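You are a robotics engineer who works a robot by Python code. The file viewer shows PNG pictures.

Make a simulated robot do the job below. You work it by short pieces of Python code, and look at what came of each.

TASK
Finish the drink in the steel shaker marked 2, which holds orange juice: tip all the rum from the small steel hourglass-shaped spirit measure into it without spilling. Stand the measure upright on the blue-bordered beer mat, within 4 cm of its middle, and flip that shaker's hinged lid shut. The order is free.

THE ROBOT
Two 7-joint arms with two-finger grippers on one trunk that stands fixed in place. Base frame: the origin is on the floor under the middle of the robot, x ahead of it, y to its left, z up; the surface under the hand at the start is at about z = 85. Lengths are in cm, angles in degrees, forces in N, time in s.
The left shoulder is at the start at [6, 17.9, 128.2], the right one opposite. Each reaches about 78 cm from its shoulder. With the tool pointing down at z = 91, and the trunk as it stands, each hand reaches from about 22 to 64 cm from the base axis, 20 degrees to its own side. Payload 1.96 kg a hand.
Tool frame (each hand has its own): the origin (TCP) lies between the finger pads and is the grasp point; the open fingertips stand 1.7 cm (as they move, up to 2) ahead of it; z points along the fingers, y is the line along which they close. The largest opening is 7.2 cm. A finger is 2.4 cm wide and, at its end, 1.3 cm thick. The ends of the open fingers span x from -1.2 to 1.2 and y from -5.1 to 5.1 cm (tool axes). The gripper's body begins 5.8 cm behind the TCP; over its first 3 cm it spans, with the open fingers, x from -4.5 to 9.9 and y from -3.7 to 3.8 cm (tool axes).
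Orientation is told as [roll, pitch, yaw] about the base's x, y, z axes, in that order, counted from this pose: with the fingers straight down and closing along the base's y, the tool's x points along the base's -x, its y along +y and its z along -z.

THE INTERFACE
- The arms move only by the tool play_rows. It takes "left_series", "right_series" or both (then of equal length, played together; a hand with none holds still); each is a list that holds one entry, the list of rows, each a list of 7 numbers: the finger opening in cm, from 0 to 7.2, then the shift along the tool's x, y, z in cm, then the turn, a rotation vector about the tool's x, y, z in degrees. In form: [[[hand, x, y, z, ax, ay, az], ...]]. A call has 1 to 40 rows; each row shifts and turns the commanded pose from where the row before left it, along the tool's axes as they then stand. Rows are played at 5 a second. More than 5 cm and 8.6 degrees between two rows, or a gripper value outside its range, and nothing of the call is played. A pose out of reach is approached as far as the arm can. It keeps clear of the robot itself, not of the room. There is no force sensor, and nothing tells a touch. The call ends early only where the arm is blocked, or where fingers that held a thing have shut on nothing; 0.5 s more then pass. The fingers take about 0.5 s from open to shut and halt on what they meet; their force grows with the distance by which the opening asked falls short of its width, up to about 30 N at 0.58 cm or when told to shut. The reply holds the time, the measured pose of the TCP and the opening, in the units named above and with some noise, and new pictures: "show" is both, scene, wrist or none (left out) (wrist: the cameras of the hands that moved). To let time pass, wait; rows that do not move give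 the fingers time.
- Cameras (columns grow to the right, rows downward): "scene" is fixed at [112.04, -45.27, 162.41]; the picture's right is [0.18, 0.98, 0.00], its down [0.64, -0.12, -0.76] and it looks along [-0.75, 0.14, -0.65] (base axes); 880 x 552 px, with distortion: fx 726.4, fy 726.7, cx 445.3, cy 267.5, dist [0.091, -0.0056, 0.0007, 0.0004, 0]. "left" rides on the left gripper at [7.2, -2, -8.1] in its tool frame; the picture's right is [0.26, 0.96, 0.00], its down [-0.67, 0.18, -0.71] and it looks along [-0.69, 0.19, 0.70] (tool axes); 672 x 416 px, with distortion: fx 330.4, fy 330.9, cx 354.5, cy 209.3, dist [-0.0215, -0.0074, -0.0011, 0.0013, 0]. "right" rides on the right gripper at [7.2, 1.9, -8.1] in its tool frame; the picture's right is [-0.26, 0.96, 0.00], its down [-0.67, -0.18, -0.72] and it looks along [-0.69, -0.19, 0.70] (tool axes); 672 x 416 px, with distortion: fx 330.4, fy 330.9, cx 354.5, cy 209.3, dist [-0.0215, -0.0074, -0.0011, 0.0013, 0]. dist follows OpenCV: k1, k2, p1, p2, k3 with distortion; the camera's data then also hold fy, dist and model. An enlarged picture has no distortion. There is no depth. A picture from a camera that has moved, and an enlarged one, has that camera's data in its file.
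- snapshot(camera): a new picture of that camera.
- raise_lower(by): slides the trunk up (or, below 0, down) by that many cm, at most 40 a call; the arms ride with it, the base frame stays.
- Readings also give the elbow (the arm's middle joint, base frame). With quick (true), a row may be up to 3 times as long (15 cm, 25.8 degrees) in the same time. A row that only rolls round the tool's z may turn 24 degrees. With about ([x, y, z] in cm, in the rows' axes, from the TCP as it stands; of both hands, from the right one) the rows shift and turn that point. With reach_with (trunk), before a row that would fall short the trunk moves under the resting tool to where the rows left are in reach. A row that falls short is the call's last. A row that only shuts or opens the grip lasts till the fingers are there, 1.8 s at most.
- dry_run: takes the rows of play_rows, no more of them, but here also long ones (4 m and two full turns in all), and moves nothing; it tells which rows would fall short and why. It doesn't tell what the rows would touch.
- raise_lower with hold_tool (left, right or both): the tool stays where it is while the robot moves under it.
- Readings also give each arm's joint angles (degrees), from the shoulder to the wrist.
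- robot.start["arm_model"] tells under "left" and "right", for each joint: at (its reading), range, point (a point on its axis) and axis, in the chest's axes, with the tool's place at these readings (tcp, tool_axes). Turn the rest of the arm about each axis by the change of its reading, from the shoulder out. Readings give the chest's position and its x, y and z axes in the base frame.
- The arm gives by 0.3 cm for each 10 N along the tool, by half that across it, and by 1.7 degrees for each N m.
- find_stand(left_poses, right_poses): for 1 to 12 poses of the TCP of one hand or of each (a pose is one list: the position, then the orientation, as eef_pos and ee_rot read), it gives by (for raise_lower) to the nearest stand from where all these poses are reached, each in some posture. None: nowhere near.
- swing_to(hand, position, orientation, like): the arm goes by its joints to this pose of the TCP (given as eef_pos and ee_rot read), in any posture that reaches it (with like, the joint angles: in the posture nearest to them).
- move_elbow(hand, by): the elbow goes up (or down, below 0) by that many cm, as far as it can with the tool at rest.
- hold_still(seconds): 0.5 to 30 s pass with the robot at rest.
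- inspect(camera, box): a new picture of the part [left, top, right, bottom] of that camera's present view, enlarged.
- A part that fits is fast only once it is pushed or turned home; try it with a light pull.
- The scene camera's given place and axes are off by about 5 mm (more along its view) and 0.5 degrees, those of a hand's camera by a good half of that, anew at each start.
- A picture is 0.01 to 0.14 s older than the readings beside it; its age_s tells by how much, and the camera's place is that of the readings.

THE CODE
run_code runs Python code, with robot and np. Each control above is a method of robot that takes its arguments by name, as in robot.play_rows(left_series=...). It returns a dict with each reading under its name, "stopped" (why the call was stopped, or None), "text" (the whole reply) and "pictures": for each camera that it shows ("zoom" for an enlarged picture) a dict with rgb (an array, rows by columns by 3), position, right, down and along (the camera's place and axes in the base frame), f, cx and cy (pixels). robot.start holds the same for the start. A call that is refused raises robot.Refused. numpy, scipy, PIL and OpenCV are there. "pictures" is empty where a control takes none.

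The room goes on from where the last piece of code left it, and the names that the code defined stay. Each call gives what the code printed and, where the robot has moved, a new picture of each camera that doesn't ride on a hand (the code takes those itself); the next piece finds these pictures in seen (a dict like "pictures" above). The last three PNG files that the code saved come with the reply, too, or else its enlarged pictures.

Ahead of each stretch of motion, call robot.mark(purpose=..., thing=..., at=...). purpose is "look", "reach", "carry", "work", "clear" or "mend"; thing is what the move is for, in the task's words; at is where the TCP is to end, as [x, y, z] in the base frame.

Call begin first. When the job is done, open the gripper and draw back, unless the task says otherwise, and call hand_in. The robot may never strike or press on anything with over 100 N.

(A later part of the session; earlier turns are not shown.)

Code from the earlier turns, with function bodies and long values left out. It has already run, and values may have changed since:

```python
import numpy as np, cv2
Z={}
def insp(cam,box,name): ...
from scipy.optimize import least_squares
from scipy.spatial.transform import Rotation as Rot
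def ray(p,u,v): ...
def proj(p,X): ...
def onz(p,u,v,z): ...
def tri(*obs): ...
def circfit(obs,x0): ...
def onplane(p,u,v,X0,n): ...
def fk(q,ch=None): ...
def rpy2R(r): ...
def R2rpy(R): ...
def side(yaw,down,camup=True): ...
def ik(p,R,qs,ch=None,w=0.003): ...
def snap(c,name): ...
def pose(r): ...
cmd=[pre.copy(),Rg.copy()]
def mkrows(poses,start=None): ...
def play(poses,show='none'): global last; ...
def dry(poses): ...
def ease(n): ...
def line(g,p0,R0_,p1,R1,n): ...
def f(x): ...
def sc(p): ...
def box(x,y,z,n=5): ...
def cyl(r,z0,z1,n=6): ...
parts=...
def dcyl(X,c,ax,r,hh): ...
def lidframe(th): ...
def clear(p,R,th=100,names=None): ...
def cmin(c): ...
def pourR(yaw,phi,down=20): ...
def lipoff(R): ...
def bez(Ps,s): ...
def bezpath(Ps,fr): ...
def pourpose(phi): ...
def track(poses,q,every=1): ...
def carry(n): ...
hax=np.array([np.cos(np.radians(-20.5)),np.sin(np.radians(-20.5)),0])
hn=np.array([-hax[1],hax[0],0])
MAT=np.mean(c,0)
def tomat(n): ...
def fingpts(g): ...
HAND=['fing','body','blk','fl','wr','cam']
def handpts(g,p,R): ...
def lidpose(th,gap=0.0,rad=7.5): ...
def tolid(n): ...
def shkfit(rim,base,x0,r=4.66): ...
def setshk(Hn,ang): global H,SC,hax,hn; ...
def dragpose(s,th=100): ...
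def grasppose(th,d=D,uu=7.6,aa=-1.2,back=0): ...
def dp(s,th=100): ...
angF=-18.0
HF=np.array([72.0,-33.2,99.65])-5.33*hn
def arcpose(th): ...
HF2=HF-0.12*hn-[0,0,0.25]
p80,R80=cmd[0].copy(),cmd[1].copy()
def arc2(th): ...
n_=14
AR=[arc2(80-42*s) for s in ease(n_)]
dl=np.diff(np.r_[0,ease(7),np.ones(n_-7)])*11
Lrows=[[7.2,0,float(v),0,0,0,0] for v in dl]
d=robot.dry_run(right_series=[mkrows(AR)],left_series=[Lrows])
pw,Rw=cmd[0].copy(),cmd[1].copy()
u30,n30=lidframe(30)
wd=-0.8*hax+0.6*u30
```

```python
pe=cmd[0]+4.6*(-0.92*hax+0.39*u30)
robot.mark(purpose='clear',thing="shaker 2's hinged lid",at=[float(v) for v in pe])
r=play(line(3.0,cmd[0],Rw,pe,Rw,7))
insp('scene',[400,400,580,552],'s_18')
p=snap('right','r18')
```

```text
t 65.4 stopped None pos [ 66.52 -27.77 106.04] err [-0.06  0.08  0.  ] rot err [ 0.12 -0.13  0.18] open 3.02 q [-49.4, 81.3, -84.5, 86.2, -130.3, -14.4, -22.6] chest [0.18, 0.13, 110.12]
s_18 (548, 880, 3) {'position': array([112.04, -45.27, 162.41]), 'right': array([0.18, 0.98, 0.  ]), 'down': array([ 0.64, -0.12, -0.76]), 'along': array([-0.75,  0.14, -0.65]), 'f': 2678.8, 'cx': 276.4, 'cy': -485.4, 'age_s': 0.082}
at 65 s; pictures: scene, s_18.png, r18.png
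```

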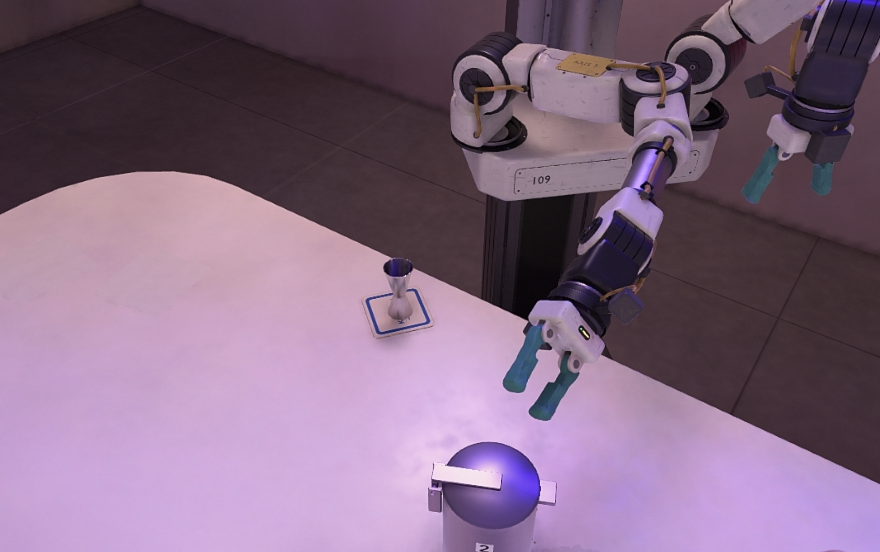

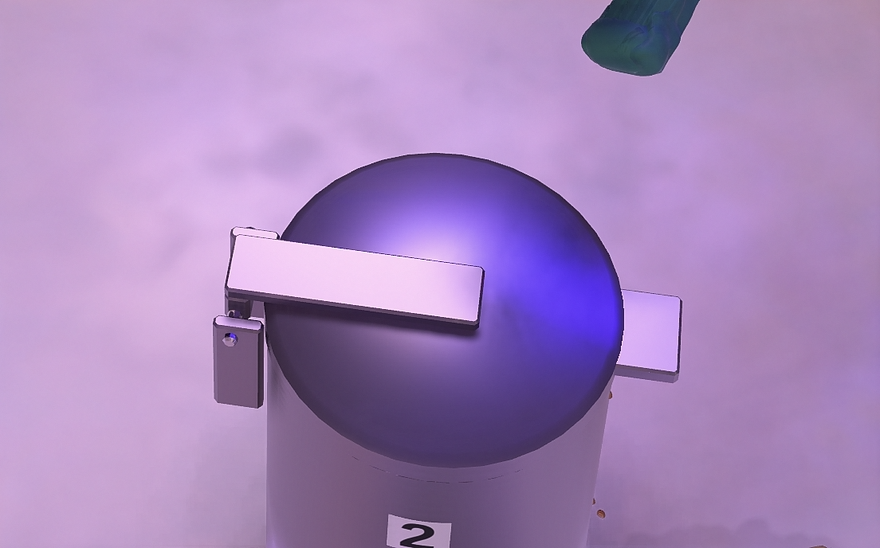

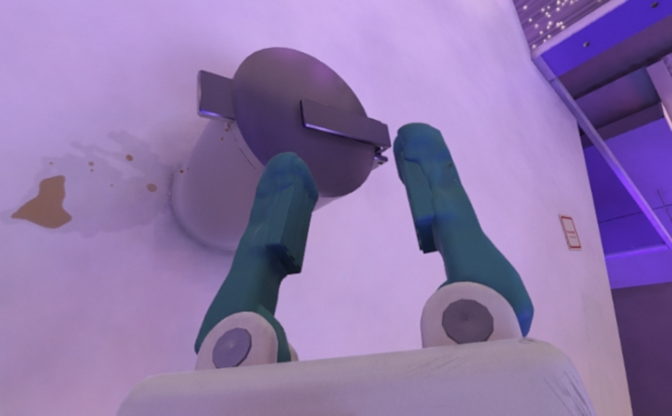

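```python
insp('right',[170,40,400,220],'r_19')
insp('scene',[350,245,450,345],'s_19')
insp('right',[0,120,190,260],'r_19b')
```

```text
r_19 (416, 672, 3) {'position': array([ 65.55, -19.95, 113.75]), 'right': array([-0.39, -0.68,  0.62]), 'down': array([-0.92,  0.26, -0.3 ]), 'along': array([ 0.05, -0.68, -0.73]), 'f': 753.2, 'cx': 497.8, 'cy': 390.9, 'age_s': 0.046}
s_19 (548, 880, 3) {'position': array([112.04, -45.27, 162.41]), 'right': array([0.18, 0.98, 0.  ]), 'down': array([ 0.64, -0.12, -0.76]), 'along': array([-0.75,  0.14, -0.65]), 'f': 3989.6, 'cx': 688.4, 'cy': 123.2, 'age_s': 0.082}
r_19b (416, 672, 3) {'position': array([ 65.55, -19.95, 113.75]), 'right': array([-0.39, -0.68,  0.62]), 'down': array([-0.92,  0.26, -0.3 ]), 'along': array([ 0.05, -0.68, -0.73]), 'f': 939.7, 'cx': 1089.2, 'cy': 263.9, 'age_s': 0.046}
at 65 s; pictures: r_19.png, s_19.png, r_19b.png
```

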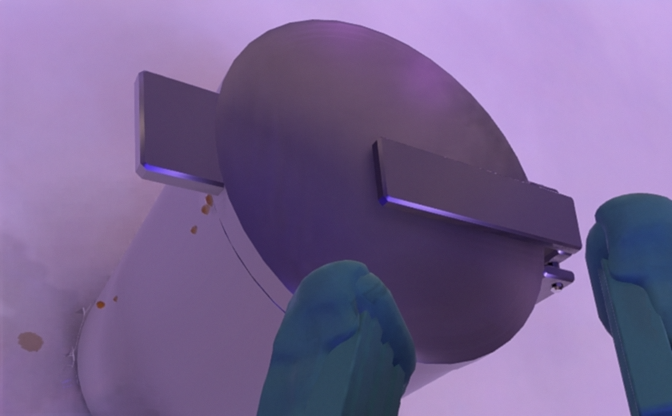

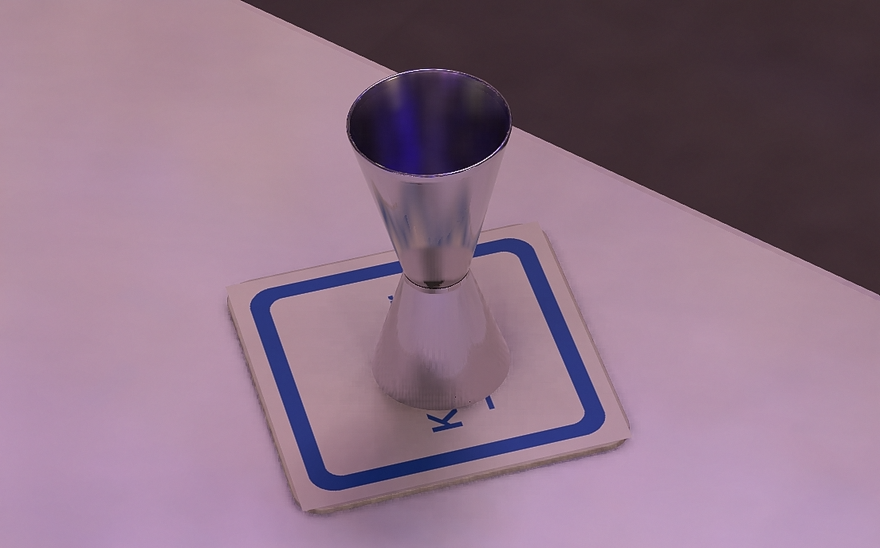

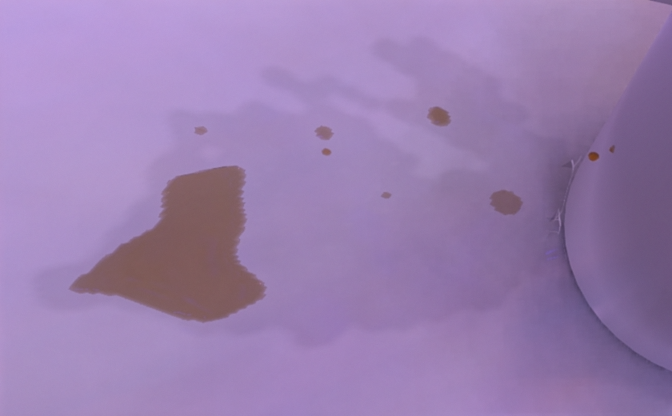

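```python
pz=cmd[0]+[-1.0,-1.0,8.0]
FN=line(7.2,cmd[0],Rw,pz,Rw,6)
d=dry(FN)
if 'every row is in reach' in d['text']:
    robot.mark(purpose='clear',thing='shaker 2',at=[float(v) for v in pz])
    r=play(FN)
X=[onz(sc(Z['s_19']),u,v,85.3) for u,v in [(373,365),(392,398),(440,410),(488,394),(510,358)]]
s2=least_squares(lambda x:[np.hypot(Y[0]-x[0],Y[1]-x[1])-x[2] for Y in X],[31,-37,2]);print('measure',s2.x,'off',np.linalg.norm(s2.x[:2]-MAT[:2]))
print('hinge pin shift',onz(sc(Z['s_18']),230,340,99.5)-onz(sc(Z['s_shk']),306,361,99.5))
W=np.array([onz(Z['r_19b'],u,v,85)[:2] for u,v in [(70,288),(160,222),(168,178),(243,166),(237,255),(266,292),(205,321)]],np.float32); print('puddle cm2',cv2.contourArea(W),np.ptp(W,axis=0))
insp('scene',[400,400,580,552],'s_20')
```

```text
every row is in reach
t 67.0 stopped None pos [ 65.52 -28.83 114.22] err [-0.06  0.02  0.18] rot err [-0.05  0.11  0.08] open 7.19 q [-49.7, 69.7, -87.3, 86.4, -135.8, -17.6, -28.9] chest [0.21, 0.11, 110.06]
measure [ 31.66 -36.9    1.9 ] off 0.449454684597179
hinge pin shift [ 0.3  -0.03  0.  ]
puddle cm2 6.424405301397201 [3.58 3.49]
s_20 (548, 880, 3) {'position': array([112.04, -45.27, 162.41]), 'right': array([0.18, 0.98, 0.  ]), 'down': array([ 0.64, -0.12, -0.76]), 'along': array([-0.75,  0.14, -0.65]), 'f': 2678.8, 'cx': 276.4, 'cy': -485.4, 'age_s': 0.077}
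at 67 s; pictures: scene, s_20.png
```

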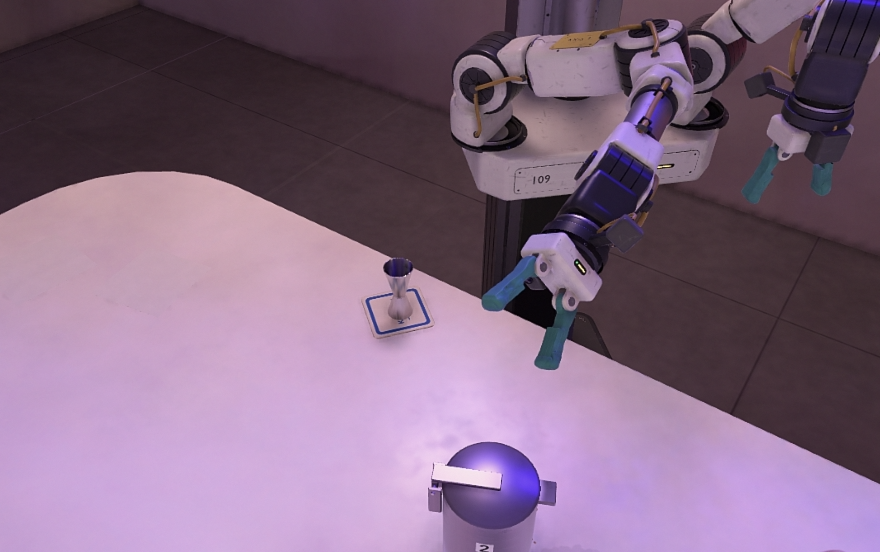

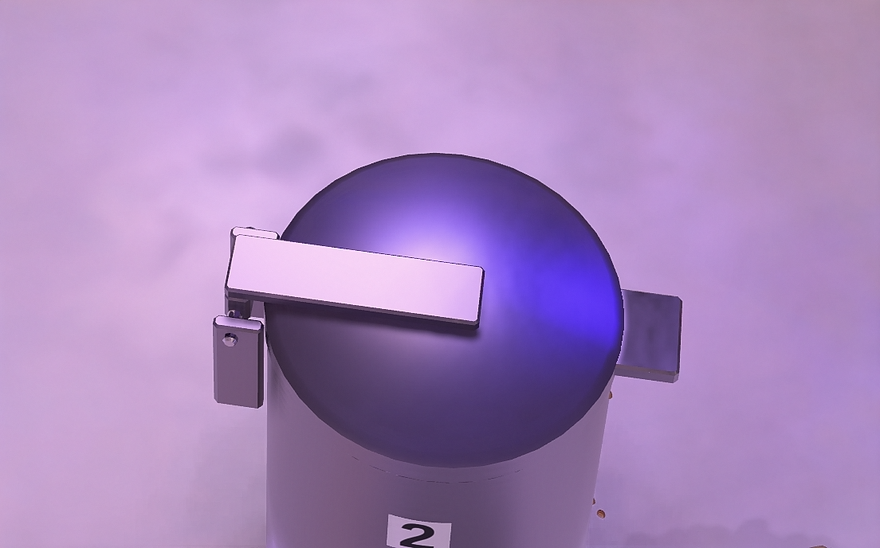

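Request:
hand_in()

```text
Handed in.
```

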